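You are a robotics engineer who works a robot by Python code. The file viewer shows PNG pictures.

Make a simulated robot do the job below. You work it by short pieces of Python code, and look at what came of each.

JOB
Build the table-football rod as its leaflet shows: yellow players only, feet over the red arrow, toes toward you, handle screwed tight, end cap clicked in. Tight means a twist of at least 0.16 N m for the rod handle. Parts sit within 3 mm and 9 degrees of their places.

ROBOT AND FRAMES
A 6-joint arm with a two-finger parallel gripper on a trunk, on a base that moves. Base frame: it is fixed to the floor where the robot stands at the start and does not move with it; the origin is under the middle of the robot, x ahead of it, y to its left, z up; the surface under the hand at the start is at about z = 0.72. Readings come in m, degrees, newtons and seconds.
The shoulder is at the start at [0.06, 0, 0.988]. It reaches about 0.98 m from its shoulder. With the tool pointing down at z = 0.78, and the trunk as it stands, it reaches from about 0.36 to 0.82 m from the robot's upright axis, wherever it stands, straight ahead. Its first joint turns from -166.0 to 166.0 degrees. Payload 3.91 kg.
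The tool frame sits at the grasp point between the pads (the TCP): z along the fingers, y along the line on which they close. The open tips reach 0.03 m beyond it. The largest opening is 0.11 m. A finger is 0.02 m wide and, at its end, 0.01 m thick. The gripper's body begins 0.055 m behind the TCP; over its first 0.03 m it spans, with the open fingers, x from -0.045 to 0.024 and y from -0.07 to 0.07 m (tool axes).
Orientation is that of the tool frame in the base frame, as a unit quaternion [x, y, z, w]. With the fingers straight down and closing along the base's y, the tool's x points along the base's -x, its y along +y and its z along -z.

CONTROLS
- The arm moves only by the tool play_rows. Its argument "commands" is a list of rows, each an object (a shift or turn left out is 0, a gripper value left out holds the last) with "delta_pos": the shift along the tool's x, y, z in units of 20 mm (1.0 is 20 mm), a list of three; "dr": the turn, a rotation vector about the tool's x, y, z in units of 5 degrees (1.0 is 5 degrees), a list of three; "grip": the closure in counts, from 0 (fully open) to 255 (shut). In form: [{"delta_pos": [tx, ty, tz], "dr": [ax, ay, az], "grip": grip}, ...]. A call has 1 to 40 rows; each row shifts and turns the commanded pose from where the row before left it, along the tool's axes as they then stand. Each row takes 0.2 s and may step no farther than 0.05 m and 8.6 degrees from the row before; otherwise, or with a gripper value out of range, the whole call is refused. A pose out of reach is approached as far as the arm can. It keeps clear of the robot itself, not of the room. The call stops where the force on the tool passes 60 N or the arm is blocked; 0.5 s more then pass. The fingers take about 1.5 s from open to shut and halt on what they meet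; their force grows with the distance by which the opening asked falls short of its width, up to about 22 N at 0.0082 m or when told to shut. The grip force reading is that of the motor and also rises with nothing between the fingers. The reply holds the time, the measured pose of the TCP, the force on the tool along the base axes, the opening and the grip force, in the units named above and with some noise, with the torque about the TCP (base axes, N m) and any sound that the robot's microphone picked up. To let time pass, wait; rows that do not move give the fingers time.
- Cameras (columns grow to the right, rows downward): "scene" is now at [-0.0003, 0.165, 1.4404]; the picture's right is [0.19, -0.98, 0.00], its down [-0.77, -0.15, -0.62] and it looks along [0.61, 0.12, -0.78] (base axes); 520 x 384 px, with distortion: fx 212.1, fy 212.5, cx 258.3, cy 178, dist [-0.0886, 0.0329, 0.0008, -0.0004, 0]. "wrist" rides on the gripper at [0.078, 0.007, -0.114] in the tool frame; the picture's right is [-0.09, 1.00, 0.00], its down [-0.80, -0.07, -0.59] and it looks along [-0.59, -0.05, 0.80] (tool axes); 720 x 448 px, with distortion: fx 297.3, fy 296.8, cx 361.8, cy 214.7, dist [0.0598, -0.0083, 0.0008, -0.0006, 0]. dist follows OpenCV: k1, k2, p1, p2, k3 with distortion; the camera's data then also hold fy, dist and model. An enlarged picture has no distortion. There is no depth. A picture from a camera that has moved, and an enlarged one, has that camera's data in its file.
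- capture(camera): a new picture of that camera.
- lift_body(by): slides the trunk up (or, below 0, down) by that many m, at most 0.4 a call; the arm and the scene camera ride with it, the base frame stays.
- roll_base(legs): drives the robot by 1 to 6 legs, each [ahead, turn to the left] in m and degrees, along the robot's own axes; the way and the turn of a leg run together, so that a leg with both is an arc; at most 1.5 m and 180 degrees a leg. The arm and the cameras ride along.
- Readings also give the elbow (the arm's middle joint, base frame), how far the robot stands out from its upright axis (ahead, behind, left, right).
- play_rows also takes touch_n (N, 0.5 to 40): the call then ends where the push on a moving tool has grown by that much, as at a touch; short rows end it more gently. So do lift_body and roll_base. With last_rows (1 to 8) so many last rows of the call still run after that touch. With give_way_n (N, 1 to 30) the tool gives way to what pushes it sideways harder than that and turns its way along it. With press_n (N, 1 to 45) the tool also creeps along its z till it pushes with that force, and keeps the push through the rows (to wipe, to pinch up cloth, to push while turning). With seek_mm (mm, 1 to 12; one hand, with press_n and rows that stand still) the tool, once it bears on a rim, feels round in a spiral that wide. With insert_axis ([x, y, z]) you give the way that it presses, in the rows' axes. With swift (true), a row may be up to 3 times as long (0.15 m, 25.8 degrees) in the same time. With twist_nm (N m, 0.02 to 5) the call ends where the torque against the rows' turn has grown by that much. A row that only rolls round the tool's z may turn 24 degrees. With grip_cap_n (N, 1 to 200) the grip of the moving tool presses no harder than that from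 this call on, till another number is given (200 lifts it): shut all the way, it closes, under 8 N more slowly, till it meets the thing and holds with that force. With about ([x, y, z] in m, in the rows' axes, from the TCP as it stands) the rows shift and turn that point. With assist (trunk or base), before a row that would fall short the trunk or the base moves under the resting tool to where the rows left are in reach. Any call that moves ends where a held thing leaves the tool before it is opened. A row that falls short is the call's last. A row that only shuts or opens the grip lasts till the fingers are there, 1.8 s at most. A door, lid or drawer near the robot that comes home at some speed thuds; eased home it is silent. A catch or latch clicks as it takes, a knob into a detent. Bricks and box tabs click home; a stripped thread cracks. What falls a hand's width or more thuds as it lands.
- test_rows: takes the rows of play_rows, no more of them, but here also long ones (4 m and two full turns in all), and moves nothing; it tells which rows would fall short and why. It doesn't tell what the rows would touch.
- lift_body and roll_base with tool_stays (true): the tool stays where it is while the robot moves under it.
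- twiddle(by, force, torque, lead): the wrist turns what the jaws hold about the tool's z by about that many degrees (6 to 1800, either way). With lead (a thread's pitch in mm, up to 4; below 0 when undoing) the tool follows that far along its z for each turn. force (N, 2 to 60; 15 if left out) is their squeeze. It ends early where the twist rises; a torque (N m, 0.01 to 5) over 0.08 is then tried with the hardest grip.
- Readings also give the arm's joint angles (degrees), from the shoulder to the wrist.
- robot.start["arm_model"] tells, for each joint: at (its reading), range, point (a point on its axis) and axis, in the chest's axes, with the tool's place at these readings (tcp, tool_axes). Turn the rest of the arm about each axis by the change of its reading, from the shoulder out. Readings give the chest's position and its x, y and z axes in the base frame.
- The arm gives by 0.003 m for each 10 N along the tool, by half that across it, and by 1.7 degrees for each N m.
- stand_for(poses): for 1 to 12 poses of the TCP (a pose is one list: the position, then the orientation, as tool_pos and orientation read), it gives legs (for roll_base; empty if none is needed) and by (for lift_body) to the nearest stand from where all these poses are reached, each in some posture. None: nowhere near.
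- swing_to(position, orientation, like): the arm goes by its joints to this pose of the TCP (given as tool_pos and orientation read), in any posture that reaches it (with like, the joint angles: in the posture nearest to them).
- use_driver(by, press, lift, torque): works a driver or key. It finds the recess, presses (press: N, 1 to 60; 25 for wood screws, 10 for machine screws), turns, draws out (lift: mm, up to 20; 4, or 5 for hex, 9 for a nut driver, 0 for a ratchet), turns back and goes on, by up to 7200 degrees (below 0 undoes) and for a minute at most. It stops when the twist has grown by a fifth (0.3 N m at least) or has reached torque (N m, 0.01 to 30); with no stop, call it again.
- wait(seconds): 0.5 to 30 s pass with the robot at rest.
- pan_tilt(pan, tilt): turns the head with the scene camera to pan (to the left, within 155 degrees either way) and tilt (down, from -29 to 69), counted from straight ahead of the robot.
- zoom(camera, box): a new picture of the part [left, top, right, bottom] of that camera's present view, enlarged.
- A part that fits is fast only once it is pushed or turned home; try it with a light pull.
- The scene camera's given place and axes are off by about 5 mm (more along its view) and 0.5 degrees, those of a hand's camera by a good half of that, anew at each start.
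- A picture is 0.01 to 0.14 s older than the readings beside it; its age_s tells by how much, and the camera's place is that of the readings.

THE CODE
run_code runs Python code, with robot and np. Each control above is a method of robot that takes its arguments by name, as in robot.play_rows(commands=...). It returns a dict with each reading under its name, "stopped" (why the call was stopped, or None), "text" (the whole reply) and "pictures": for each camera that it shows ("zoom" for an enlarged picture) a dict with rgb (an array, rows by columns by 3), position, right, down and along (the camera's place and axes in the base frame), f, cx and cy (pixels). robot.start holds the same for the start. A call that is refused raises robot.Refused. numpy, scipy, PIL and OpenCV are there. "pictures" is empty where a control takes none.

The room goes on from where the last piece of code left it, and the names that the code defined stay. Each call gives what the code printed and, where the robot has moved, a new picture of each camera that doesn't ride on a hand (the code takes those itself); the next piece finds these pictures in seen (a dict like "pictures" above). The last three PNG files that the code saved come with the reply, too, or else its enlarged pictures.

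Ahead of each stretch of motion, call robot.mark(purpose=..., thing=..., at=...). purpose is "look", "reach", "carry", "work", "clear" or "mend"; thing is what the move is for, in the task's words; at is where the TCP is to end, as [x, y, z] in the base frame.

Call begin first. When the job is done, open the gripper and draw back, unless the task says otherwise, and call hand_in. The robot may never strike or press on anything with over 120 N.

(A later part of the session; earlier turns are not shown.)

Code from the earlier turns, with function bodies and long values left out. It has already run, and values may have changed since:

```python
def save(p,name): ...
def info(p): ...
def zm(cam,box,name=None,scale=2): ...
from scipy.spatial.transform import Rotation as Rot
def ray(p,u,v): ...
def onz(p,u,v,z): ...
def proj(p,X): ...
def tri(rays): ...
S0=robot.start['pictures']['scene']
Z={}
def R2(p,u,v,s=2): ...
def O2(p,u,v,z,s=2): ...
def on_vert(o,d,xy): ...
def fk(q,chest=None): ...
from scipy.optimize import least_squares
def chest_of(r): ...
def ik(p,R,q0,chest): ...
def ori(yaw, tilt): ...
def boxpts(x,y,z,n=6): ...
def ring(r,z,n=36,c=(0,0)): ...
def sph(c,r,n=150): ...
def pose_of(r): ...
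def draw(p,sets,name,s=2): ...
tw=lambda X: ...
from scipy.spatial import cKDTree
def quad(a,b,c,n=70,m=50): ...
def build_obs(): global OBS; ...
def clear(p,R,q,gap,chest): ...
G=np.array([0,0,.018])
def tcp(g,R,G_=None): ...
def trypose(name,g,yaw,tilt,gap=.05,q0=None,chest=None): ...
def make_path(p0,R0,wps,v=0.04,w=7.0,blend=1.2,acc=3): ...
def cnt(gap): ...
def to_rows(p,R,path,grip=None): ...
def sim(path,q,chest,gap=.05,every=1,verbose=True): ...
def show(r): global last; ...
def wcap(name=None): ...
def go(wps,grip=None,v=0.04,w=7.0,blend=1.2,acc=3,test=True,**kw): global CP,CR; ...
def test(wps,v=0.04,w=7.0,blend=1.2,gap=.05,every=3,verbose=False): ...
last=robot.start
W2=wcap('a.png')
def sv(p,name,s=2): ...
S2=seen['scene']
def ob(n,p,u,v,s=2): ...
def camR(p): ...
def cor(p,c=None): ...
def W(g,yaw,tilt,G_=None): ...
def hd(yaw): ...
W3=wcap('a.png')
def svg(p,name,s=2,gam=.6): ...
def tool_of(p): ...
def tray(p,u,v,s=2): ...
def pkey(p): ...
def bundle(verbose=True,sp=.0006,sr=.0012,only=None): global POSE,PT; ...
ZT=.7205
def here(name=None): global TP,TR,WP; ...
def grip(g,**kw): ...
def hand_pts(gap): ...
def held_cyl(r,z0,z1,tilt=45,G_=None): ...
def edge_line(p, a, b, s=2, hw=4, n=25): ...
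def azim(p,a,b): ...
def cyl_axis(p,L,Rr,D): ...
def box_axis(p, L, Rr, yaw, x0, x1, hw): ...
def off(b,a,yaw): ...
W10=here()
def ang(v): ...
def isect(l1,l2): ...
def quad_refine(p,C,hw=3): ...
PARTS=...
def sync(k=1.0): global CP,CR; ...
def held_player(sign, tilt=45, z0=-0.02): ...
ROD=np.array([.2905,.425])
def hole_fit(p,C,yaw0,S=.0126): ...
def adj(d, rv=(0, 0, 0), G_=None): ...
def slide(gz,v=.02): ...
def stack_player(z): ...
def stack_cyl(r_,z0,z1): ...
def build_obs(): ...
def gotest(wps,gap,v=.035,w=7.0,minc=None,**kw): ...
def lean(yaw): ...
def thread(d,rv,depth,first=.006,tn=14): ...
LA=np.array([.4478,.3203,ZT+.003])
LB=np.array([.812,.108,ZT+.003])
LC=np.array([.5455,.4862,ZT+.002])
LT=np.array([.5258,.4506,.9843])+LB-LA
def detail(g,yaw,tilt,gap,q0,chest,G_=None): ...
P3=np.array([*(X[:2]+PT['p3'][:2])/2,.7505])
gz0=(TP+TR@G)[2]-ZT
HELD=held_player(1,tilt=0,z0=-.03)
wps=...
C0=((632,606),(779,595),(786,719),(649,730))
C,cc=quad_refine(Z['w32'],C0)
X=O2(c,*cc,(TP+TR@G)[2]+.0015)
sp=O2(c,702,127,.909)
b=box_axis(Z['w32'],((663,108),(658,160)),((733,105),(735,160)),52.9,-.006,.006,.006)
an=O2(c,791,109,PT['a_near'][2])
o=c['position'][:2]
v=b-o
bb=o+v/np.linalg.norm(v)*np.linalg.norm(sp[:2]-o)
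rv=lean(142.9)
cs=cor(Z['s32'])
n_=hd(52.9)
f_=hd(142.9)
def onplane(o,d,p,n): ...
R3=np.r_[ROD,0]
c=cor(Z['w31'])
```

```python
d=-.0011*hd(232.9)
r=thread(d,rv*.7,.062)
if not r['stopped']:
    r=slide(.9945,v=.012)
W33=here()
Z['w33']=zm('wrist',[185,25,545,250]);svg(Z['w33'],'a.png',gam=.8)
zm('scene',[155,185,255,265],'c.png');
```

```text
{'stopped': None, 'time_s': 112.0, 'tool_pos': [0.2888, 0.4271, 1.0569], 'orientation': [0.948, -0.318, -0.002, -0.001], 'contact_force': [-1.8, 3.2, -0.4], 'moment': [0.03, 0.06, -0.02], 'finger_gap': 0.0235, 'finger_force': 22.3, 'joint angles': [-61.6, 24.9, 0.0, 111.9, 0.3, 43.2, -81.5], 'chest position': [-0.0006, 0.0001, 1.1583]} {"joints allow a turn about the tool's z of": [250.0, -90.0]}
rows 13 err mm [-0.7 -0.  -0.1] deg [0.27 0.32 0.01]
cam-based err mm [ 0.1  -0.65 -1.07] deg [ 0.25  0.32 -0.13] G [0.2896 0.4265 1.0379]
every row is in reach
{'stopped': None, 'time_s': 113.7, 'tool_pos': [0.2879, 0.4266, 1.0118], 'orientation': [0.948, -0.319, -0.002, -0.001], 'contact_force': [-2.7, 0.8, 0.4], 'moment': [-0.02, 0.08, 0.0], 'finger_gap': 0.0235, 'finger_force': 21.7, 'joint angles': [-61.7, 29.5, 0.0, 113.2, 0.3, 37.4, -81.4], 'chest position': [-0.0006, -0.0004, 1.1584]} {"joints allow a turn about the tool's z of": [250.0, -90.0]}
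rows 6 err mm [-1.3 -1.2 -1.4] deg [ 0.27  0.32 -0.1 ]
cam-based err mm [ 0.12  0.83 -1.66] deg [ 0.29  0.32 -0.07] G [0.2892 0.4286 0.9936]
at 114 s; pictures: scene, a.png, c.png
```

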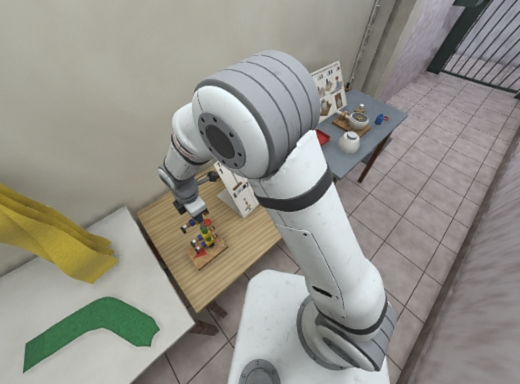

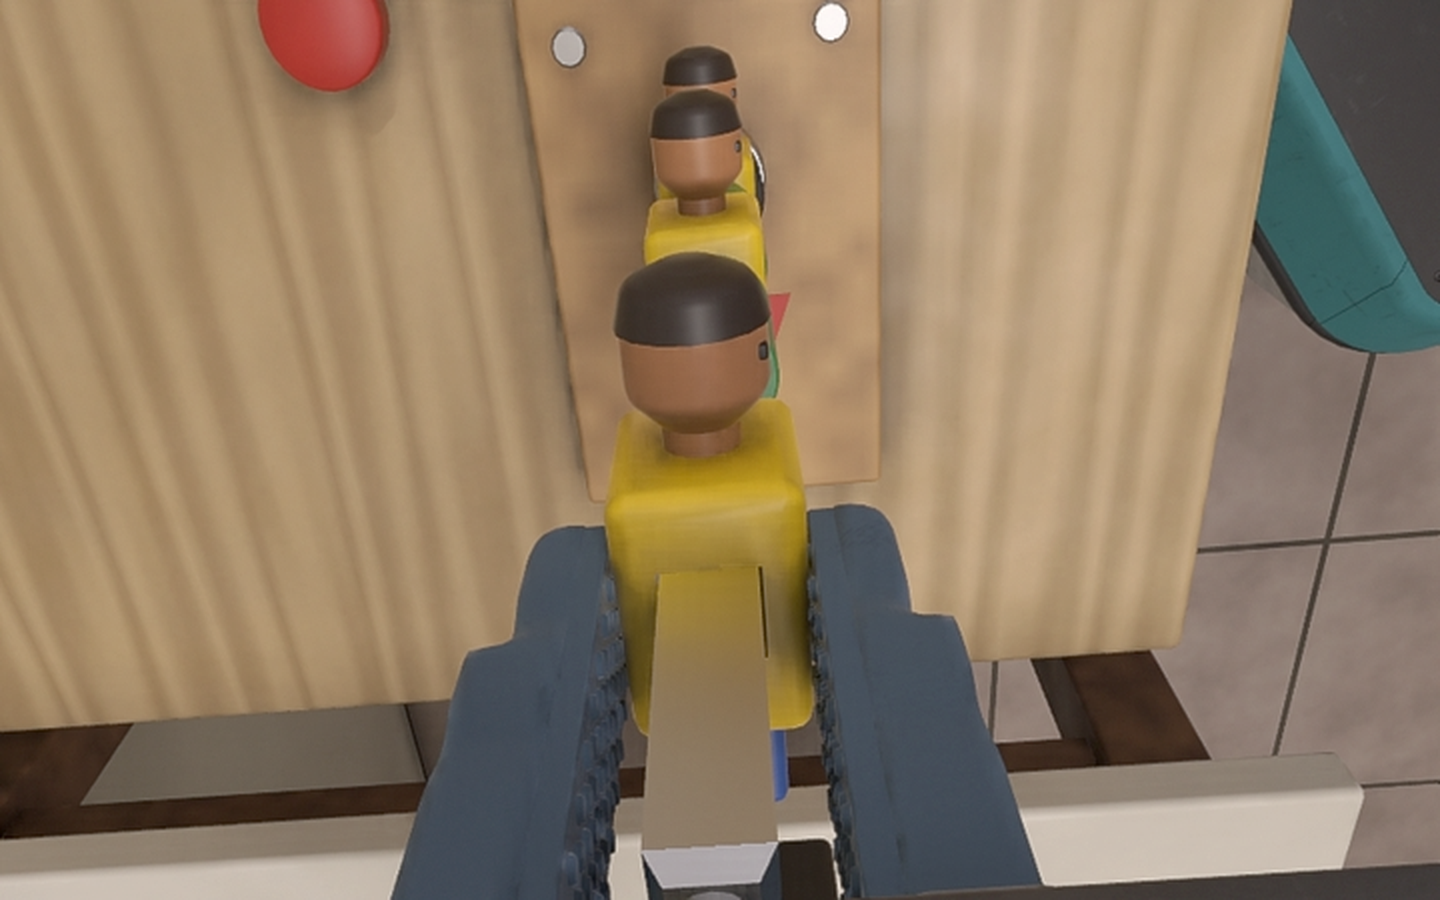

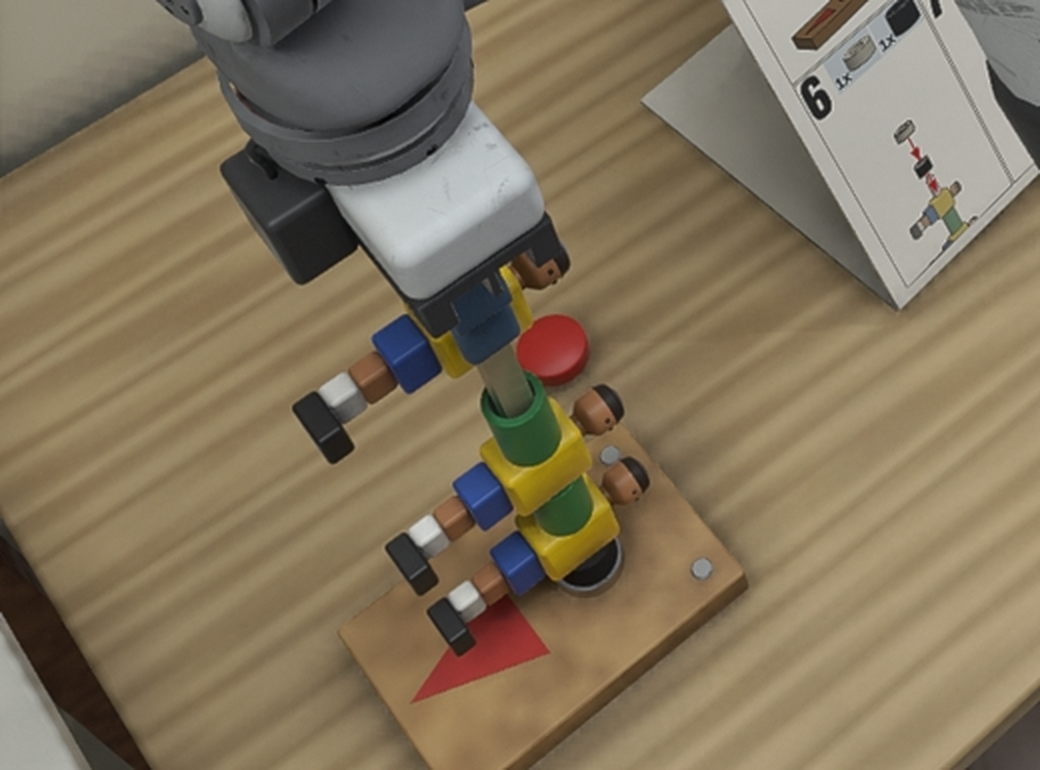

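```python
robot.mark(purpose='clear',thing='third yellow player',at=W([*ROD,1.11],142.9,0)[0].tolist())
r=grip(cnt(.045));print(r['text']);here();sync(.8)
zm('scene',[155,185,255,265],'c.png')
U=hd(-37.1);N=hd(52.9)
def un(X): X=np.array(X);return np.array([X[:2]@U[:2],X[:2]@N[:2]]).round(3)
c=cor(S0)
print('legs',un(O2(c,662,938,0,3)),un(O2(c,918,695,0,3)),un(O2(c,950,670,0,3)),un(O2(c,628,1000,0,3)))
print('table corners',un(O2(c,549,914,ZT,3)),un(O2(c,1036,492,ZT,3)),un(O2(c,358,580,ZT,3)),un(O2(cor(Z['w33']),1185,645,ZT)),un(O2(cor(Z['w2_p2']),284,541,ZT)))
print('back edge',un(O2(cor(W2),1265,2,ZT)),un(O2(cor(W2),640,436,ZT)),un([.3648,.8601]))
for k in ('g3','p4','handle','wh','b2','ltl','ltr','red'): print(k,PT[k],un(PT[k]))
print('rod',un(ROD))
Z['w33b']=zm('wrist',[5,100,330,280]);svg(Z['w33b'],'a.png',gam=.7)
Z['s33b']=zm('scene',[100,180,186,244],'b.png')
```

```text
{'stopped': None, 'time_s': 114.4, 'tool_pos': [0.2888, 0.4253, 1.0116], 'orientation': [0.948, -0.319, -0.001, -0.001], 'contact_force': [-0.3, -0.3, 0.4], 'moment': [-0.01, 0.01, 0.02], 'finger_gap': 0.0445, 'finger_force': 0.0, 'joint angles': [-61.6, 29.4, 0.0, 113.3, 0.3, 37.3, -81.4], 'chest position': [-0.0004, -0.0003, 1.1584]} {'mean force': [-0.82, 0.63, -0.14], "joints allow a turn about the tool's z of": [250.0, -90.0]}
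time_s: 114.4
tool_pos: [0.2888, 0.4253, 1.0116]
orientation: [0.948, -0.319, -0.001, -0.001]
contact_force: [-0.3, -0.3, 0.4]
mean force: [-0.82, 0.63, -0.14]
moment: [-0.01, 0.01, 0.02]
finger_gap: 0.0445
finger_force: 0.0
joint angles: [-61.6, 29.4, 0.0, 113.3, 0.3, 37.3, -81.4]
elbow: [0.1686, 0.202, 1.4858]
joints allow a turn about the tool's z of: [250.0, -90.0]
trunk travel left (down, up): [-0.583, 0.027]
robot x, y, heading: [-0.0014, 0.002, 0.1]
stands out: [0.373, 0.26, 0.485, 0.263]
chest position: [-0.0004, -0.0003, 1.1584]
chest axes: [[1.0, 0.0, 0.0], [0.0, 1.0, -0.0001], [0.0, 0.0001, 1.0]]
head pan, tilt: [11.1, 51.7]
cam-based err mm [ 1.29 -0.84 -0.94] deg [ 0.37  0.37 -0.15] G [0.2904 0.427  0.9943]
legs [-0.175  0.386] [0.594 0.388] [0.705 0.377] [-0.284  0.345]
table corners [-0.211  0.351] [0.643 0.353] [-0.21   0.897] [-0.213  0.346] [0.642 0.346]
back edge [-0.18   0.901] [0.546 0.903] [-0.228  0.906]
g3 [0.7851 0.4736 0.7574] [0.341 0.851]
p4 [0.8358 0.4128 0.7526] [0.418 0.833]
handle [0.9439 0.3547 0.8001] [0.539 0.852]
wh [0.5175 0.1257 0.7334] [0.337 0.412]
b2 [0.7013 0.0005 0.74  ] [0.559 0.423]
ltl [0.5255 0.4505 0.9847] [0.147 0.676]
ltr [0.8899 0.2379 0.9847] [0.566 0.727]
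red [0.6698 0.5178 0.7522] [0.222 0.817]
rod [-0.025  0.514]
at 114 s; pictures: scene, c.png, a.png, b.png
```

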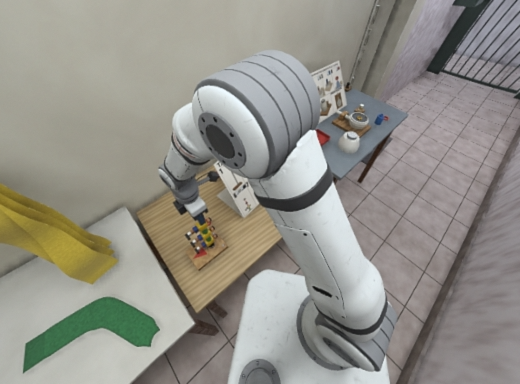

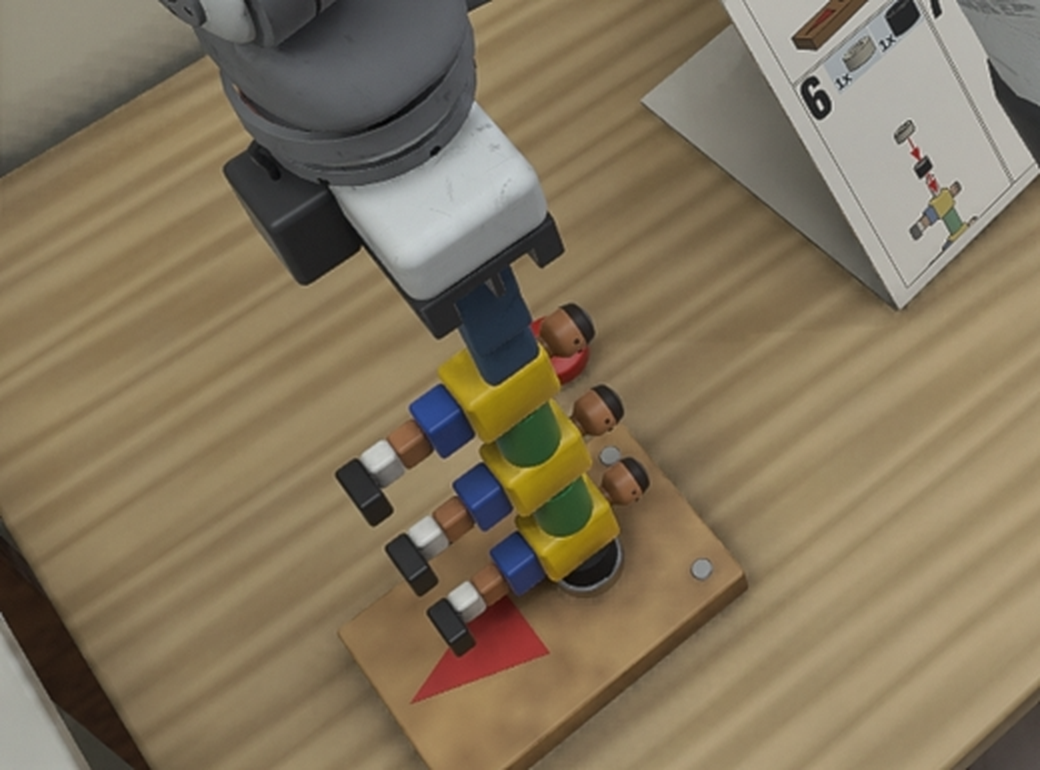

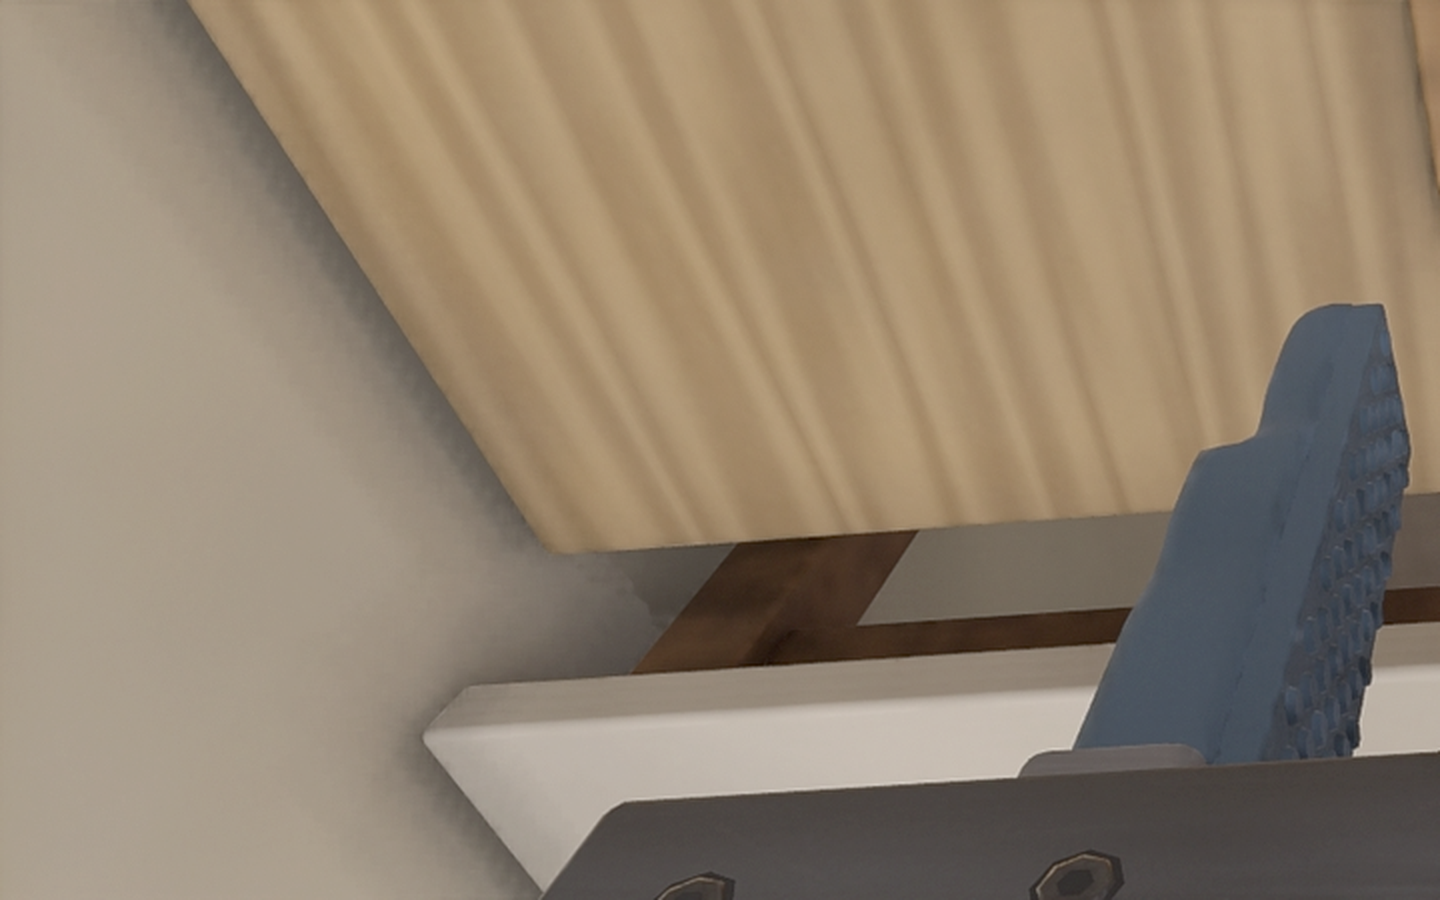

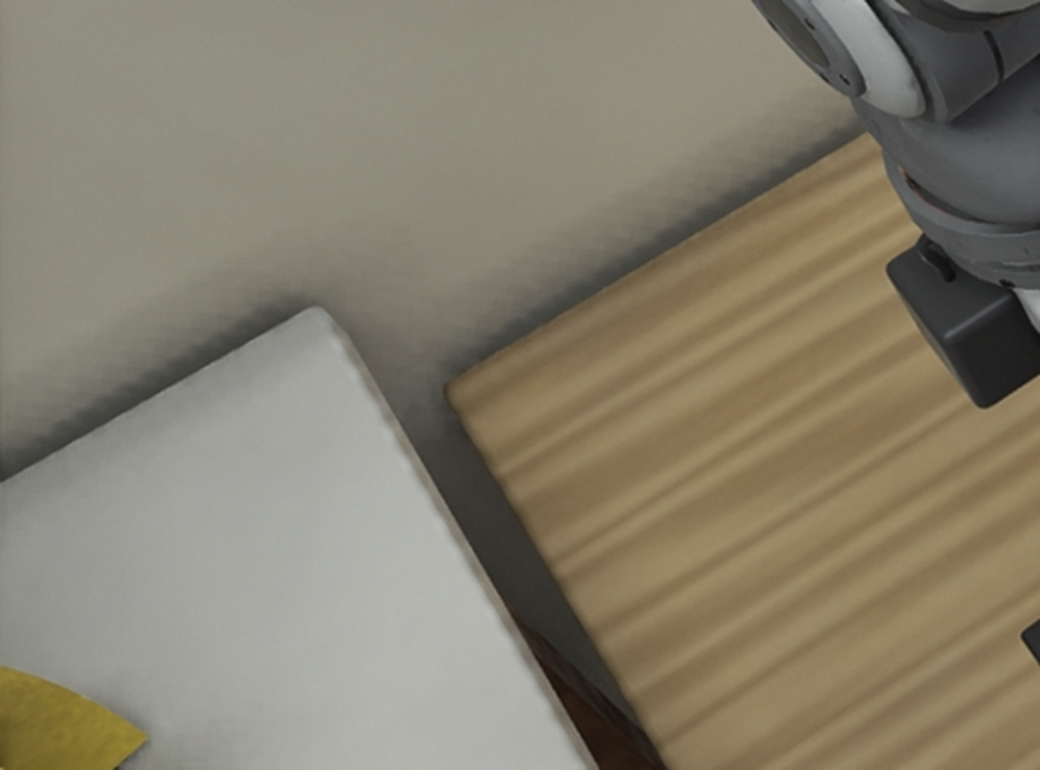

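```python
W34=WP;sv(W34,'a.png')
print('wall foot',un(O2(cor(Z['w25']),473,345,0)),un(O2(cor(Z['w25']),483,368,0)),un(O2(cor(S0),430,778,0,3)),un(O2(cor(S2),440,72,0,1)))
sb,_=tri([R2(cor(Z['w16']),1357,570),R2(cor(W3),589,292),R2(cor(W10),329,402)]);print('strut foot',sb,_,un(sb),(sb-LA)@hd(-30.3),(sb-LA)@hd(59.7))
for p_,uv in ((Z['w16'],(1308,865)),(W10,(295,535)),(Z['w15b'],(353,622)),(Z['w14b'],(355,458))):
    Y=onplane(*R2(cor(p_),*uv),sb,hd(-30.3));print(Y,(Y-LA)@hd(59.7))
print('top edge back',(PT['ltl']-LA)@hd(59.7))
def arm_pts(q,chest,rf=.05):
    T,J=fk(q,chest);a=(J[4]-J[5]);L=np.linalg.norm(a);a/=L;e1=np.cross(a,[0,0,1]);e1/=np.linalg.norm(e1);e2=np.cross(a,e1)
    return np.vstack([J[5]+s_*a+ring(rf,0,40)@np.stack([e1,e2,a]) for s_ in (0.05,.1,.15,.2,.25)])
zz=zm('scene',[120,40,300,200])
draw(cor(zz),[(arm_pts(np.array(last['joint angles']),chest_of(last)),(255,0,0)),(sph((0,0,-.205),.05,300)@TR.T+TP,(0,200,0))],'b.png')
```

```text
wall foot [-1.564  0.917] [-1.638  0.92 ] [-0.389  0.992] [4.823 0.714]
strut foot [0.6127 0.4351 0.7229] [0.0002699168704286281, 0.0005593054081888277, 0.0003471396814057819] [0.226 0.717] 0.08445898682945548 0.18230654666283785
[0.5989 0.4114 0.8178] 0.15489517809061432
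[0.6028 0.4182 0.8014] 0.16274272076427718
[0.5899 0.396  0.881 ] 0.1370442116399572
[0.5916 0.3989 0.8693] 0.14042400168208113
top edge back 0.15159371312426137
at 114 s; pictures: a.png, b.png
```

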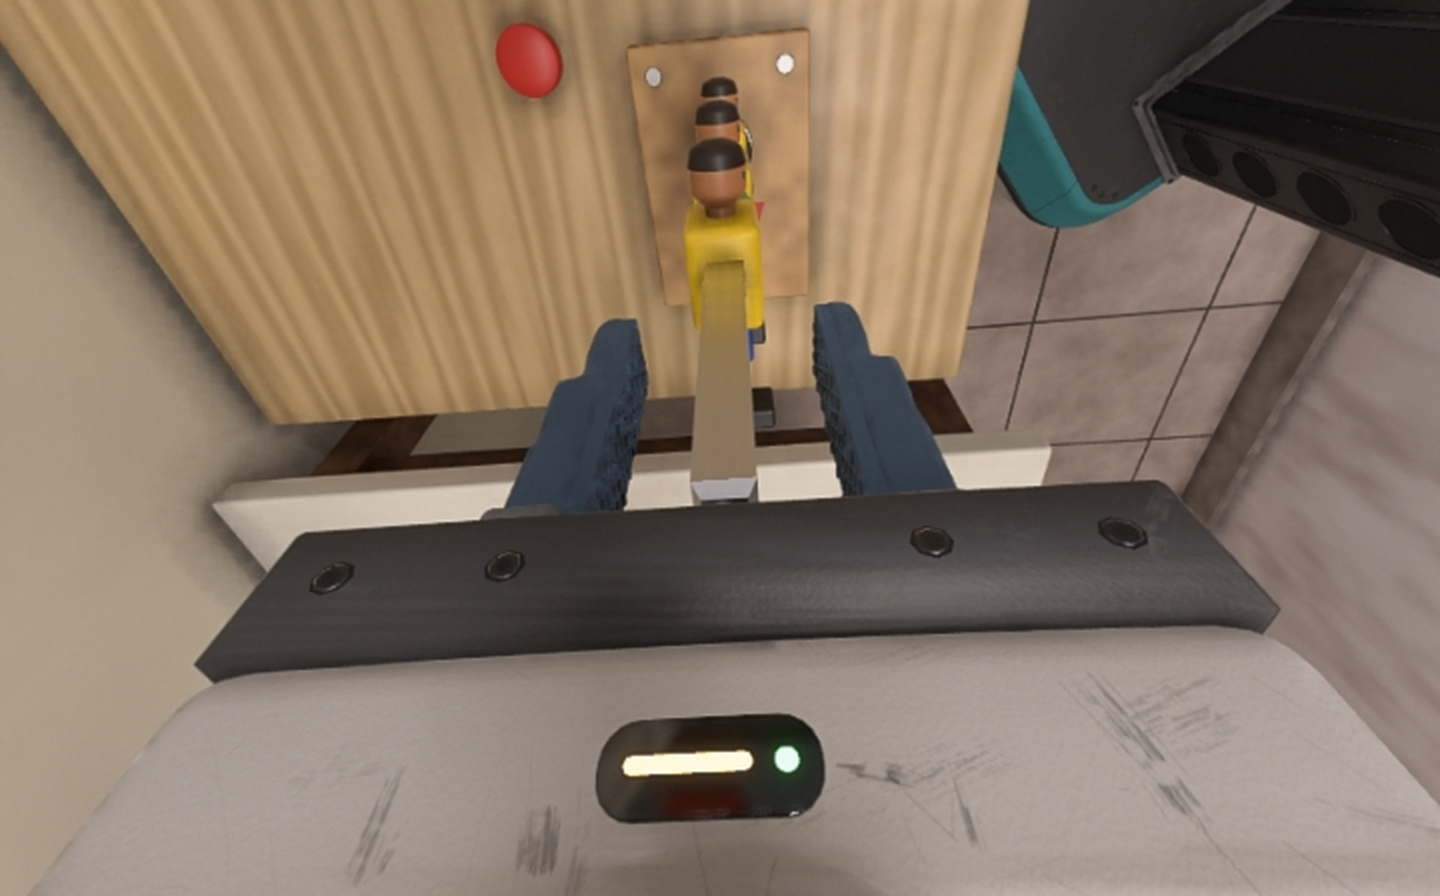

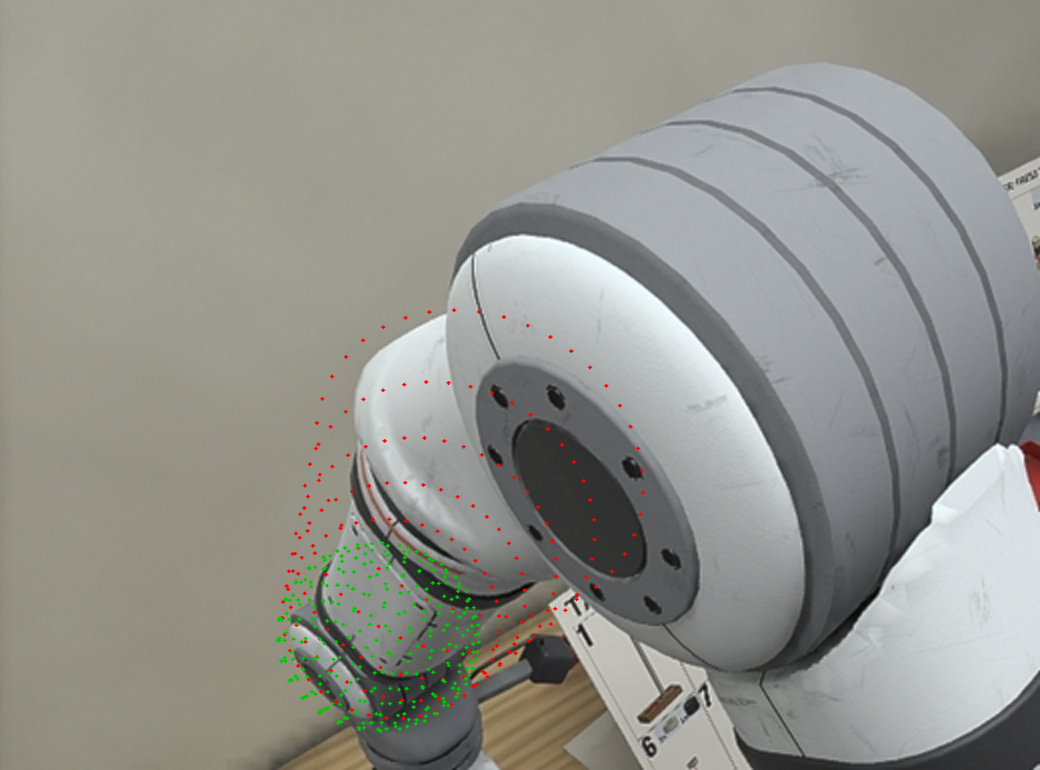

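```python
print('rear wall',un(O2(cor(W34),1210,440,0)),un(O2(cor(W34),1320,235,0)))
print('column corner',[O2(cor(W34),1150,103,z_) for z_ in (.2,.25,.3)])
E=hd(-30.3);Bk=hd(59.7)
stack_player(.909)
PARTS.update(red=(.67,.518,.02,.032),redf=(.73,.505,.018,.026),redh=(.645,.523,.01,.026),g3=(.7851,.4736,.012,.037),p4=(.8358,.4128,.02,.032),p4h=(.812,.428,.01,.026),p4f=(.89,.38,.016,.026),handle=(.944,.3547,.017,.08))
_bo3=build_obs
def build_obs():
    _bo3();LTL=LA+LT-LB;s0=LA+.084*E+.184*Bk
    OBS['leaf']=(cKDTree(np.vstack([quad(LA,LB,LTL,140,60)+.003*Bk,quad(LA,LB,LC),quad(s0,s0+.252*E,s0-.06*Bk+[0,0,.21])])),0.001)
build_obs()
def hand_pts(gap):
    g=gap/2;b=max(.056,g+.016)
    return np.vstack([boxpts((-.01,.01),(g,g+.011),(0,.03),3),boxpts((-.01,.01),(-g-.011,-g),(0,.03),3),boxpts((-.012,.012),(g,g+.016),(-.055,0),4),boxpts((-.012,.012),(-g-.016,-g),(-.055,0),4),
       boxpts((-.024,.024),(-b,b),(-.1,-.055),7),boxpts((-.045,-.02),(-.016,.016),(-.1,-.055),4),ring(.037,-.11),ring(.037,-.13),ring(.038,-.15),ring(.04,-.17),sph((.087,.007,-.125),.022),sph((0,0,-.205),.05,400),HELD])
def clear(p,R,q,gap,chest):
    X=hand_pts(gap)@R.T+p;_,J=fk(q,chest);fa=J[4]+np.linspace(-.4,1,40)[:,None]*(J[5]-J[4]);rr=np.interp(np.linspace(-.4,1,40),[-.4,0,.3,1],[.09,.06,.045,.042]);out={}
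    for k,(t,rad) in OBS.items(): out[k]=round(float(min(t.query(X)[0].min(),(t.query(fa)[0]-rr).min())-rad),3)
    out['tab']=round(float(X[:,2].min()-ZT),3);out['wall']=round(float(.908-(X@N).max()),3)
    return out
def station(u,n,head=52.9,z=1.158):
    C=np.eye(4);C[:3,:3]=Rot.from_euler('z',head,degrees=True).as_matrix();C[:3,3]=u*U+n*N+[0,0,z];return C
c=cor(Z['w14b']);C,_=quad_refine(Z['w14b'],((656,423),(701,420),(683,449),(636,453)));q=[O2(c,*x,.7525) for x in C];print('p4 yaw',ang(q[3]-q[0]),ang(q[2]-q[1]),ang(q[1]-q[0])-90)
HELD=np.zeros((0,3));qd=[0,70,0,70,0,40,0]
for st in (station(.26,.125),):
    for yaw,tilt in ((53,0),(30,0),(53,5)): trypose('g3',[.7851,.4736,.757],yaw,tilt,.045,qd,st)
    trypose('p4',[.8358,.4128,.75],-35,0,.045,qd,st)
    for yaw in (53,30): trypose('handle',[.944,.3547,.785],yaw,0,.05,qd,st)
    for yaw in (0,-37,143): trypose('wh',[.5175,.1257,.735],yaw,0,.055,[0,60,0,130,0,-10,0],st)
    trypose('b2',[.7013,0,.737],53,0,.05,[0,60,0,130,0,10,0],st)
    trypose('cap',[.386,.478,.738],53,0,.055,[0,60,0,130,0,10,0],st)
    for z in (1.0,1.1,1.17):
        for yaw in (-37,53): trypose('rod %.2f'%z,[*ROD,z],yaw,0,.03,[-40,20,0,120,0,40,40],st)
```

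```text
rear wall [-0.915 -0.536] [-0.439 -0.538]
column corner [array([-0.1414,  0.0496,  0.2   ]), array([-0.1149,  0.0672,  0.25  ]), array([-0.0884,  0.0848,  0.3   ])]
p4 yaw -36.235994486703994 -36.340841390752864 -35.06468484087628
g3 53 0 [ 7. 74.  0. 64. -0. 42. -7.] 0.0 {'leaf': 0.057, 'rod': 0.297, 'parts': 0.009, 'stack': 0.34, 'ltab': 0.513, 'tab': 0.024, 'wall': 0.007}
g3 30 0 [ 7. 74.  0. 64. -0. 42. 16.] 0.0 {'leaf': 0.063, 'rod': 0.297, 'parts': 0.01, 'stack': 0.34, 'ltab': 0.508, 'tab': 0.024, 'wall': 0.007}
g3 53 5 [ 7. 72.  0. 69.  1. 34. -8.] 0.0 {'leaf': 0.043, 'rod': 0.304, 'parts': 0.01, 'stack': 0.348, 'ltab': 0.513, 'tab': 0.024, 'wall': 0.018}
p4 -35 0 [14. 75.  0. 64. -0. 41. 74.] 0.0 {'leaf': 0.042, 'rod': 0.338, 'parts': 0.004, 'stack': 0.373, 'ltab': 0.544, 'tab': 0.017, 'wall': 0.018}
handle 53 0 [ 23.  80.   0.  46.  -0.  54. -23.] 0.0 {'leaf': 0.039, 'rod': 0.385, 'parts': 0.009, 'stack': 0.406, 'ltab': 0.685, 'tab': 0.052, 'wall': 0.006}
handle 30 0 [23. 80.  0. 46. -0. 54.  0.] 0.0 {'leaf': 0.051, 'rod': 0.385, 'parts': 0.009, 'stack': 0.406, 'ltab': 0.685, 'tab': 0.052, 'wall': 0.006}
wh 0 0 [ 19.  63.   0. 144.   0. -27.  34.] 0.0 {'leaf': 0.093, 'rod': 0.294, 'parts': 0.01, 'stack': 0.258, 'ltab': 0.476, 'tab': 0.002, 'wall': 0.436}
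wh -37 0 [ 19.  63.   0. 144.   0. -27.  71.] 0.0 {'leaf': 0.092, 'rod': 0.26, 'parts': 0.01, 'stack': 0.224, 'ltab': 0.462, 'tab': 0.002, 'wall': 0.44}
wh 143 0 [  19.   63.    0.  144.    0.  -27. -109.] 0.0 {'leaf': 0.092, 'rod': 0.317, 'parts': 0.01, 'stack': 0.281, 'ltab': 0.52, 'tab': 0.002, 'wall': 0.44}
b2 53 0 [ 51.  59.   0. 124.   0.  -3. -52.] 0.0 {'leaf': 0.133, 'rod': 0.524, 'parts': 0.011, 'stack': 0.487, 'ltab': 0.731, 'tab': 0.004, 'wall': 0.435}
cap 53 0 [-29.  62.   0. 105.  -0.  13.  29.] 0.0 {'leaf': 0.079, 'rod': 0.009, 'parts': 0.01, 'stack': 0.001, 'ltab': 0.192, 'tab': 0.005, 'wall': 0.244}
rod 1.00 -37 0 [-41.  24.   0. 122.  -0.  34. 131.] 0.0 {'leaf': 0.203, 'rod': 0.003, 'parts': 0.257, 'stack': 0.047, 'ltab': 0.27, 'tab': 0.267, 'wall': 0.338}
rod 1.00 53 0 [-41.  24.   0. 122.  -0.  34.  41.] 0.0 {'leaf': 0.201, 'rod': 0.003, 'parts': 0.26, 'stack': 0.047, 'ltab': 0.258, 'tab': 0.267, 'wall': 0.344}
rod 1.10 -37 0 [-41.  14.   0. 117.  -0.  49. 131.] 0.0 {'leaf': 0.236, 'rod': 0.022, 'parts': 0.355, 'stack': 0.147, 'ltab': 0.347, 'tab': 0.368, 'wall': 0.338}
rod 1.10 53 0 [-41.  14.   0. 117.  -0.  49.  41.] 0.0 {'leaf': 0.236, 'rod': 0.022, 'parts': 0.357, 'stack': 0.147, 'ltab': 0.338, 'tab': 0.368, 'wall': 0.344}
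rod 1.17 -37 0 [-41.   9.   0. 112.  -0.  60. 131.] 0.0 {'leaf': 0.274, 'rod': 0.089, 'parts': 0.424, 'stack': 0.217, 'ltab': 0.407, 'tab': 0.437, 'wall': 0.338}
rod 1.17 53 0 [-41.   9.   0. 112.  -0.  60.  41.] 0.0 {'leaf': 0.274, 'rod': 0.089, 'parts': 0.426, 'stack': 0.217, 'ltab': 0.399, 'tab': 0.437, 'wall': 0.344}
at 114 s; pictures: none, as the robot has not moved
```

```python
def roll(legs,s=(0,0,0)):
    x,y,h_=s;out=[]
    for a,t in legs:
        for i in range(40):
            h_+=t/80;x+=a/40*np.cos(np.radians(h_));y+=a/40*np.sin(np.radians(h_));h_+=t/80;out.append((x,y,h_))
    return np.array(out)
def rrect(x0,x1,hw,r_): return np.vstack([ring(r_,0,24,c) for c in ((x0+r_,hw-r_),(x1-r_,hw-r_),(x0+r_,r_-hw),(x1-r_,r_-hw))])
BASE=rrect(-.26,.271,.263,.08);TRUNK=rrect(-.2,.172,.225,.05)
def base_clear(P):
    m=dict(trunk=9,legs=9,rear=9)
    for x,y,h_ in P:
        Rz=Rot.from_euler('z',h_,degrees=True).as_matrix();B=BASE@Rz.T+[x,y,0];T_=TRUNK@Rz.T+[x,y,0]
        m['trunk']=min(m['trunk'],.346-(T_@N).max());m['rear']=min(m['rear'],(B@N).min()+.536)
        for lu,ln in ((-.175,.386),(.6,.388),(.705,.377),(-.284,.345)):
            loc=Rz.T@(lu*U+ln*N-[x,y,0]);dx=max(abs(loc[0]-.0055)-(.2655-.08),0);dy=max(abs(loc[1])-(.263-.08),0);m['legs']=min(m['legs'],np.hypot(dx,dy)-.08-.03)
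    return {k:round(v,3) for k,v in m.items()}
goal=.27*U+.115*N;print(goal)
for t1,a3,a4 in ((-35,.06,.03),(-45,.10,.02),(-50,.14,.01),(-30,.02,.04)):
    L=lambda x:[[x[0],t1],[x[1],0],[a3,52.9-t1],[a4,0]]
    s=least_squares(lambda x:roll(L(x))[-1,:2]-goal[:2],[.1,.1]);P=roll(L(s.x));print(np.round(L(s.x),3).tolist(),P[-1],base_clear(P))
st=station(.27,.115)
trypose('handle',[.944,.3547,.785],35,0,.05,qd,st);trypose('p4',[.8358,.4128,.75],-36,0,.045,qd,st);trypose('g3',[.7851,.4736,.757],45,5,.045,qd,st)
```

```text
[ 0.2847 -0.0711  0.    ]
[[0.126, -35.0], [0.115, 0.0], [0.06, 87.9], [0.03, 0.0]] [ 0.2847 -0.0711 52.9   ] {'trunk': np.float64(0.028), 'legs': np.float64(0.058), 'rear': np.float64(0.204)}
[[0.173, -45.0], [0.04, 0.0], [0.1, 97.9], [0.02, 0.0]] [ 0.2847 -0.0711 52.9   ] {'trunk': np.float64(0.032), 'legs': np.float64(0.058), 'rear': np.float64(0.205)}
[[0.164, -50.0], [0.02, 0.0], [0.14, 102.9], [0.01, 0.0]] [ 0.2847 -0.0711 52.9   ] {'trunk': np.float64(0.035), 'legs': np.float64(0.058), 'rear': np.float64(0.205)}
[[0.113, -30.0], [0.155, 0.0], [0.02, 82.9], [0.04, 0.0]] [ 0.2847 -0.0711 52.9   ] {'trunk': np.float64(0.019), 'legs': np.float64(0.058), 'rear': np.float64(0.204)}
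handle 35 0 [22. 81.  0. 43. -0. 56. -4.] 0.0 {'leaf': 0.048, 'rod': 0.384, 'parts': 0.009, 'stack': 0.404, 'ltab': 0.684, 'tab': 0.052, 'wall': 0.006}
p4 -36 0 [13. 76.  0. 62. -0. 43. 76.] 0.0 {'leaf': 0.039, 'rod': 0.336, 'parts': 0.004, 'stack': 0.37, 'ltab': 0.544, 'tab': 0.017, 'wall': 0.018}
g3 45 5 [ 6. 73.  0. 67. -0. 35.  2.] 0.0 {'leaf': 0.047, 'rod': 0.3, 'parts': 0.009, 'stack': 0.343, 'ltab': 0.509, 'tab': 0.024, 'wall': 0.016}
at 114 s; pictures: none, as the robot has not moved
```

```python
L=lambda x:[[x[0],x[1]],[.13,52.9-x[1]],[.035,0]]
s=least_squares(lambda x:roll(L(x))[-1,:2]-goal[:2],[.17,-50]);legs=np.round(L(s.x),3).tolist();P=roll(legs);print(legs,P[-1],base_clear(P))
r=gotest([W([*ROD,1.09],142.9,0),W([.31,.39,1.13],130,0)],.045,minc=.005)
robot.mark(purpose='reach',thing='third green spacer',at=W([.7851,.4736,.757],45,5)[0].tolist())
r=robot.roll_base(legs=legs);show(r);print(r['text'])
CP,CR=pose_of(r)
W35=here('a.png');sync(1)
print(un(r['robot x, y, heading']))
```

```text
[[0.188, -61.155], [0.13, 114.055], [0.035, 0.0]] [ 0.2847 -0.0711 52.9   ] {'trunk': np.float64(0.052), 'legs': np.float64(0.058), 'rear': np.float64(0.206)}
rows 7 min clear {'leaf': 0.203, 'rod': 0.008, 'parts': 0.261, 'stack': 0.052, 'ltab': 0.272, 'tab': 0.272, 'wall': 0.337} max joint step 4.3 ik err 0.0 end q [-57.  15.   0. 110.   0.  55. -73.]
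every row is in reach
{'stopped': None, 'time_s': 116.3, 'tool_pos': [0.309, 0.3901, 1.1463], 'orientation': [0.907, -0.42, 0.002, 0.001], 'contact_force': [0.2, 0.2, 0.0], 'moment': [-0.04, 0.0, -0.01], 'finger_gap': 0.0445, 'finger_force': 0.1, 'joint angles': [-57.4, 14.8, 0.0, 110.6, -0.2, 54.7, -72.7], 'chest position': [-0.0003, -0.0002, 1.1584]} {"joints allow a turn about the tool's z of": [240.0, -100.0]}
rows 7 err mm [-1.   0.1 -1.7] deg [-0.2  -0.16  0.31]
{'stopped': None, 'time_s': 125.1, 'tool_pos': [0.1689, 0.417, 1.1475], 'orientation': [1.0, 0.021, 0.003, 0.001], 'contact_force': [0.7, -0.5, 0.3], 'moment': [-0.01, 0.0, 0.0], 'finger_gap': 0.0445, 'finger_force': 0.0, 'joint angles': [-57.5, 14.8, 0.0, 110.5, -0.3, 54.8, -72.5], 'chest position': [0.2863, -0.0644, 1.1587]} {}
time_s: 125.1
tool_pos: [0.1689, 0.417, 1.1475]
orientation: [1.0, 0.021, 0.003, 0.001]
contact_force: [0.7, -0.5, 0.3]
moment: [-0.01, 0.0, 0.0]
finger_gap: 0.0445
finger_force: 0.0
joint angles: [-57.5, 14.8, 0.0, 110.5, -0.3, 54.8, -72.5]
elbow: [0.2766, 0.1135, 1.5329]
trunk travel left (down, up): [-0.583, 0.027]
robot x, y, heading: [0.2875, -0.067, 52.2]
stands out: [0.377, 0.26, 0.448, 0.263]
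chest position: [0.2863, -0.0644, 1.1587]
chest axes: [[0.6143, 0.789, -0.0005], [-0.789, 0.6143, 0.0], [0.0003, 0.0005, 1.0]]
head pan, tilt: [11.1, 51.7]
cam-based err mm [ 0.5   1.56 -1.12] deg [ 0.17  0.18 -0.08] G [0.1695 0.4186 1.1284]
[0.27 0.12]
at 125 s; pictures: scene, a.png
```

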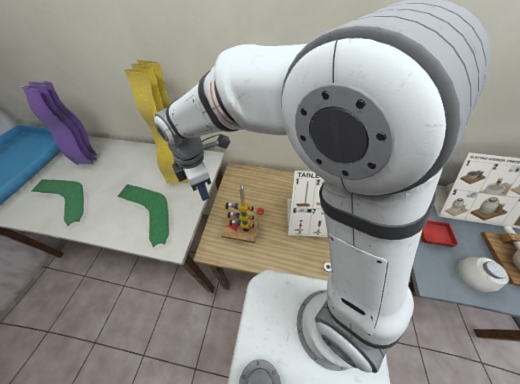

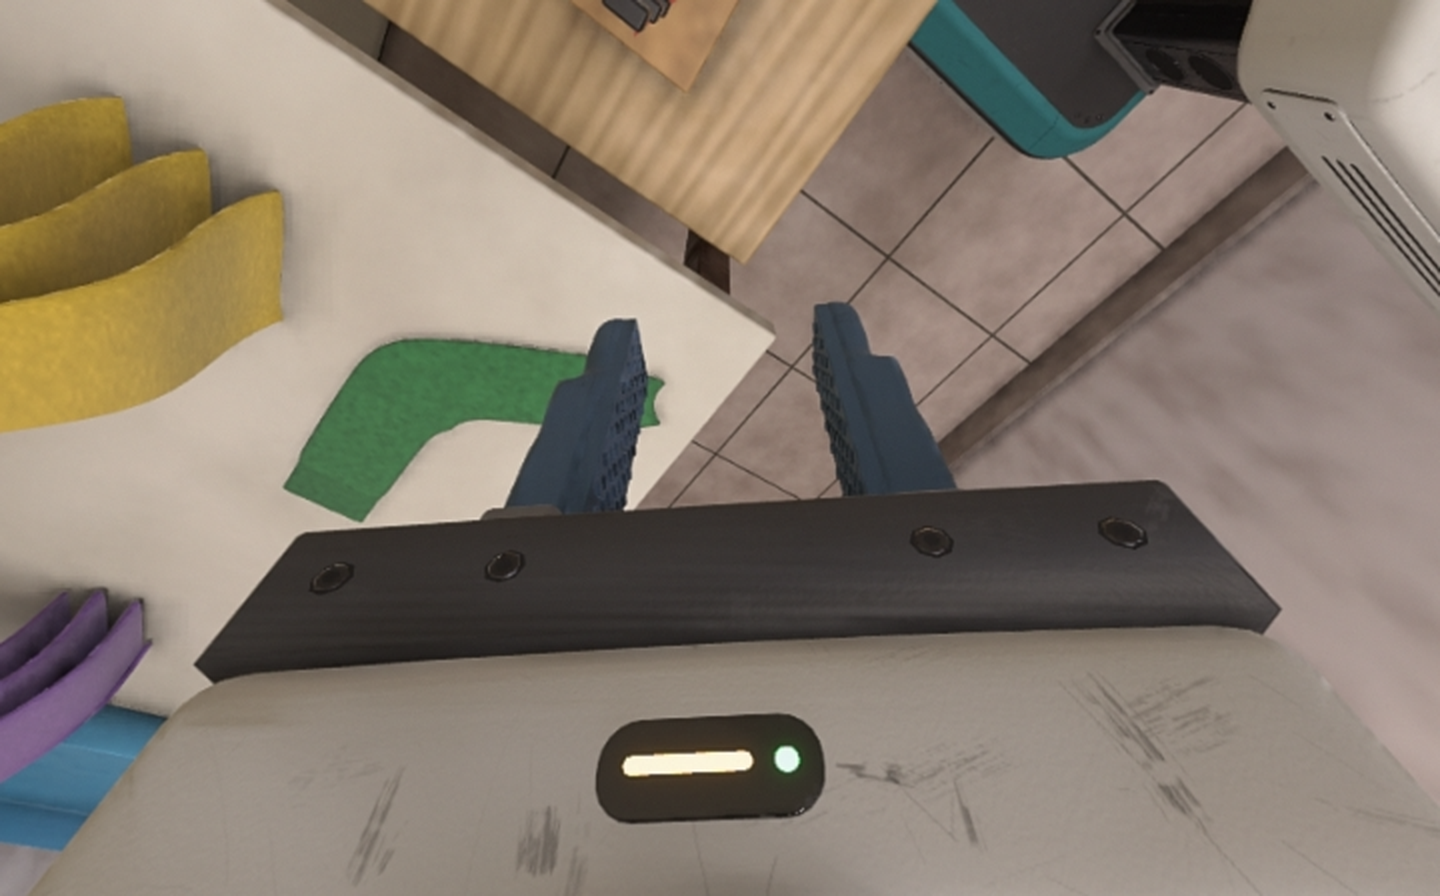

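```python
Z['s35']=zm('scene',[212,165,322,247])
draw(cor(Z['s35']),[(np.array([PT[k] for k in ('stud','sc_near','sc_far','tip','ltl','gtl','gc','g67','lfl')]),(255,0,255))],'a.png')
```

```text
at 125 s; pictures: a.png
```

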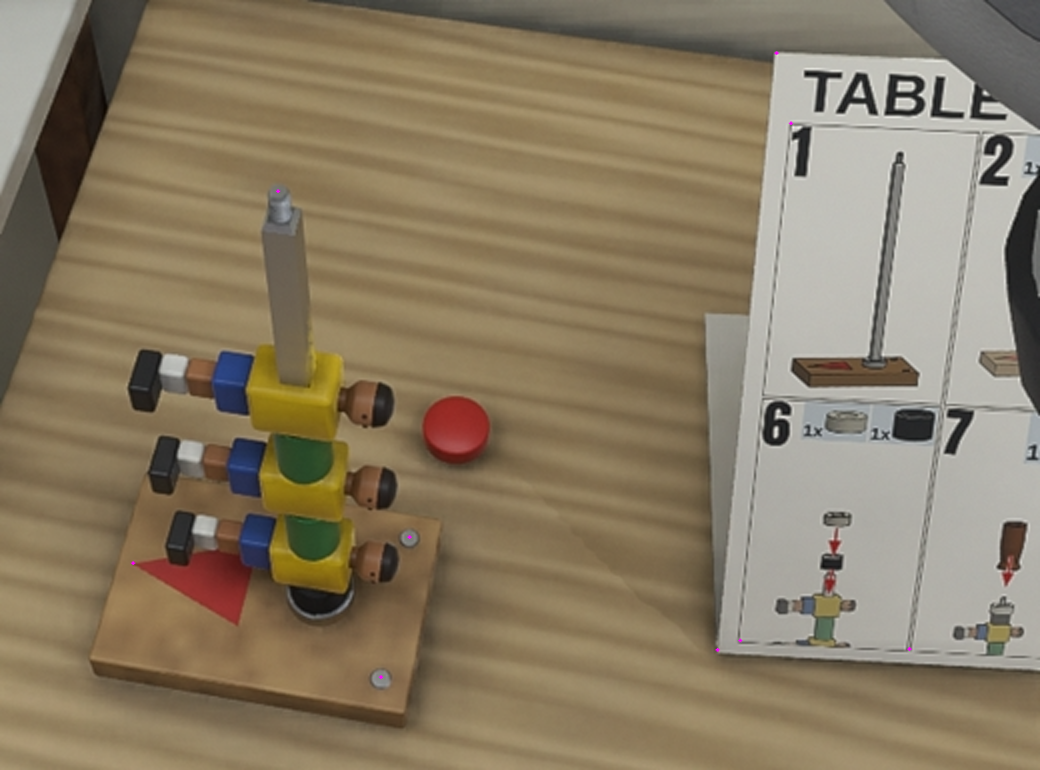

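```python
PARTS.pop('g3');build_obs()
G3=np.array([.7851,.4736,.7565])
wps=[W([.40,.44,1.125],135,0),W([.68,.45,1.07],65,3),W(G3-.012*N+[0,0,.27],47,5),W(G3-.008*N+[0,0,.15],45,5),W(G3-.004*N+[0,0,.055],45,5)]
test(wps,gap=.045,verbose=True,every=2,v=.038)
r=gotest(wps,.045,v=.038,minc=.015)
W36=here('b.png')
Z['w36']=zm('wrist',[135,40,495,265]);svg(Z['w36'],'a.png',gam=.8)
```

```text
0 [0.18  0.419 1.147] [-56.  14.   0. 111.  -0.  54. -72.] 0.0 {'leaf': 0.361, 'rod': 0.107, 'parts': 0.419, 'stack': 0.178, 'ltab': 0.329, 'tab': 0.396, 'wall': 0.397}
2 [0.236 0.424 1.146] [-49.  13.   0. 113.  -0.  54. -67.] 0.0 {'leaf': 0.304, 'rod': 0.062, 'parts': 0.395, 'stack': 0.175, 'ltab': 0.344, 'tab': 0.395, 'wall': 0.367}
4 [0.302 0.431 1.145] [-41.  13.   0. 113.  -0.  53. -62.] 0.0 {'leaf': 0.24, 'rod': 0.046, 'parts': 0.379, 'stack': 0.174, 'ltab': 0.369, 'tab': 0.394, 'wall': 0.323}
6 [0.368 0.437 1.143] [-32.  14.   0. 112.  -0.  54. -57.] 0.0 {'leaf': 0.183, 'rod': 0.063, 'parts': 0.375, 'stack': 0.173, 'ltab': 0.399, 'tab': 0.393, 'wall': 0.281}
8 [0.428 0.441 1.137] [-25.  16.   0. 110.   0.  53. -51.] 0.0 {'leaf': 0.139, 'rod': 0.106, 'parts': 0.37, 'stack': 0.178, 'ltab': 0.419, 'tab': 0.387, 'wall': 0.238}
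10 [0.482 0.443 1.127] [-19.  19.   0. 108.   0.  52. -44.] 0.0 {'leaf': 0.112, 'rod': 0.153, 'parts': 0.363, 'stack': 0.195, 'ltab': 0.437, 'tab': 0.376, 'wall': 0.204}
12 [0.537 0.444 1.116] [-13.  22.   0. 105.   1.  51. -36.] 0.0 {'leaf': 0.101, 'rod': 0.206, 'parts': 0.348, 'stack': 0.225, 'ltab': 0.458, 'tab': 0.365, 'wall': 0.173}
14 [0.591 0.446 1.105] [ -8.  26.   0. 101.   1.  51. -28.] 0.0 {'leaf': 0.09, 'rod': 0.253, 'parts': 0.329, 'stack': 0.262, 'ltab': 0.483, 'tab': 0.354, 'wall': 0.146}
16 [0.645 0.448 1.095] [ -3.  30.   0.  95.   1.  52. -19.] 0.0 {'leaf': 0.088, 'rod': 0.298, 'parts': 0.316, 'stack': 0.306, 'ltab': 0.511, 'tab': 0.344, 'wall': 0.116}
18 [0.704 0.453 1.077] [  1.  36.   0.  88.   1.  52. -10.] 0.0 {'leaf': 0.1, 'rod': 0.351, 'parts': 0.295, 'stack': 0.357, 'ltab': 0.542, 'tab': 0.325, 'wall': 0.079}
20 [0.765 0.461 1.043] [ 5. 44.  0. 79.  0. 52. -2.] 0.0 {'leaf': 0.116, 'rod': 0.389, 'parts': 0.262, 'stack': 0.403, 'ltab': 0.567, 'tab': 0.292, 'wall': 0.037}
22 [0.778 0.465 0.977] [ 5. 51.  0. 78. -0. 46.  1.] 0.0 {'leaf': 0.095, 'rod': 0.379, 'parts': 0.195, 'stack': 0.38, 'ltab': 0.554, 'tab': 0.226, 'wall': 0.026}
24 [0.78  0.467 0.903] [ 5. 58.  0. 77. -0. 40.  2.] 0.0 {'leaf': 0.036, 'rod': 0.352, 'parts': 0.123, 'stack': 0.359, 'ltab': 0.532, 'tab': 0.152, 'wall': 0.023}
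26 [0.781 0.469 0.842] [ 5. 64.  0. 74. -0. 36.  2.] 0.0 {'leaf': 0.032, 'rod': 0.328, 'parts': 0.064, 'stack': 0.353, 'ltab': 0.517, 'tab': 0.09, 'wall': 0.021}
27 [0.782 0.469 0.829] [ 5. 66.  0. 73. -0. 36.  2.] 0.0 {'leaf': 0.039, 'rod': 0.324, 'parts': 0.053, 'stack': 0.352, 'ltab': 0.515, 'tab': 0.078, 'wall': 0.02}
rows 28 min clear {'leaf': 0.025, 'rod': 0.046, 'parts': 0.053, 'stack': 0.173, 'ltab': 0.329, 'tab': 0.078, 'wall': 0.02} max joint step 4.7 ik err 0.0 end q [ 5. 66.  0. 73. -0. 36.  2.]
every row is in reach
rows 28 min clear {'leaf': 0.025, 'rod': 0.046, 'parts': 0.053, 'stack': 0.173, 'ltab': 0.329, 'tab': 0.078, 'wall': 0.02} max joint step 4.7 ik err 0.0 end q [ 5. 66.  0. 73. -0. 36.  2.]
every row is in reach
{'stopped': None, 'time_s': 131.2, 'tool_pos': [0.7803, 0.4674, 0.8312], 'orientation': [-0.382, 0.923, 0.014, 0.043], 'contact_force': [-0.2, -0.3, 0.4], 'moment': [0.0, -0.02, -0.04], 'finger_gap': 0.0445, 'finger_force': 0.1, 'joint angles': [5.1, 65.2, 0.0, 74.0, -0.8, 35.6, 2.5], 'chest position': [0.286, -0.0648, 1.1587]} {"joints allow a turn about the tool's z of": [170.0, -170.0]}
rows 28 err mm [-1.3 -1.9  1.8] deg [-0.16 -0.4  -0.05]
cam-based err mm [-0.51 -0.73  3.27] deg [-0.06 -0.47 -0.01] G [0.7823 0.4697 0.8148]
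at 131 s; pictures: scene, b.png, a.png
```

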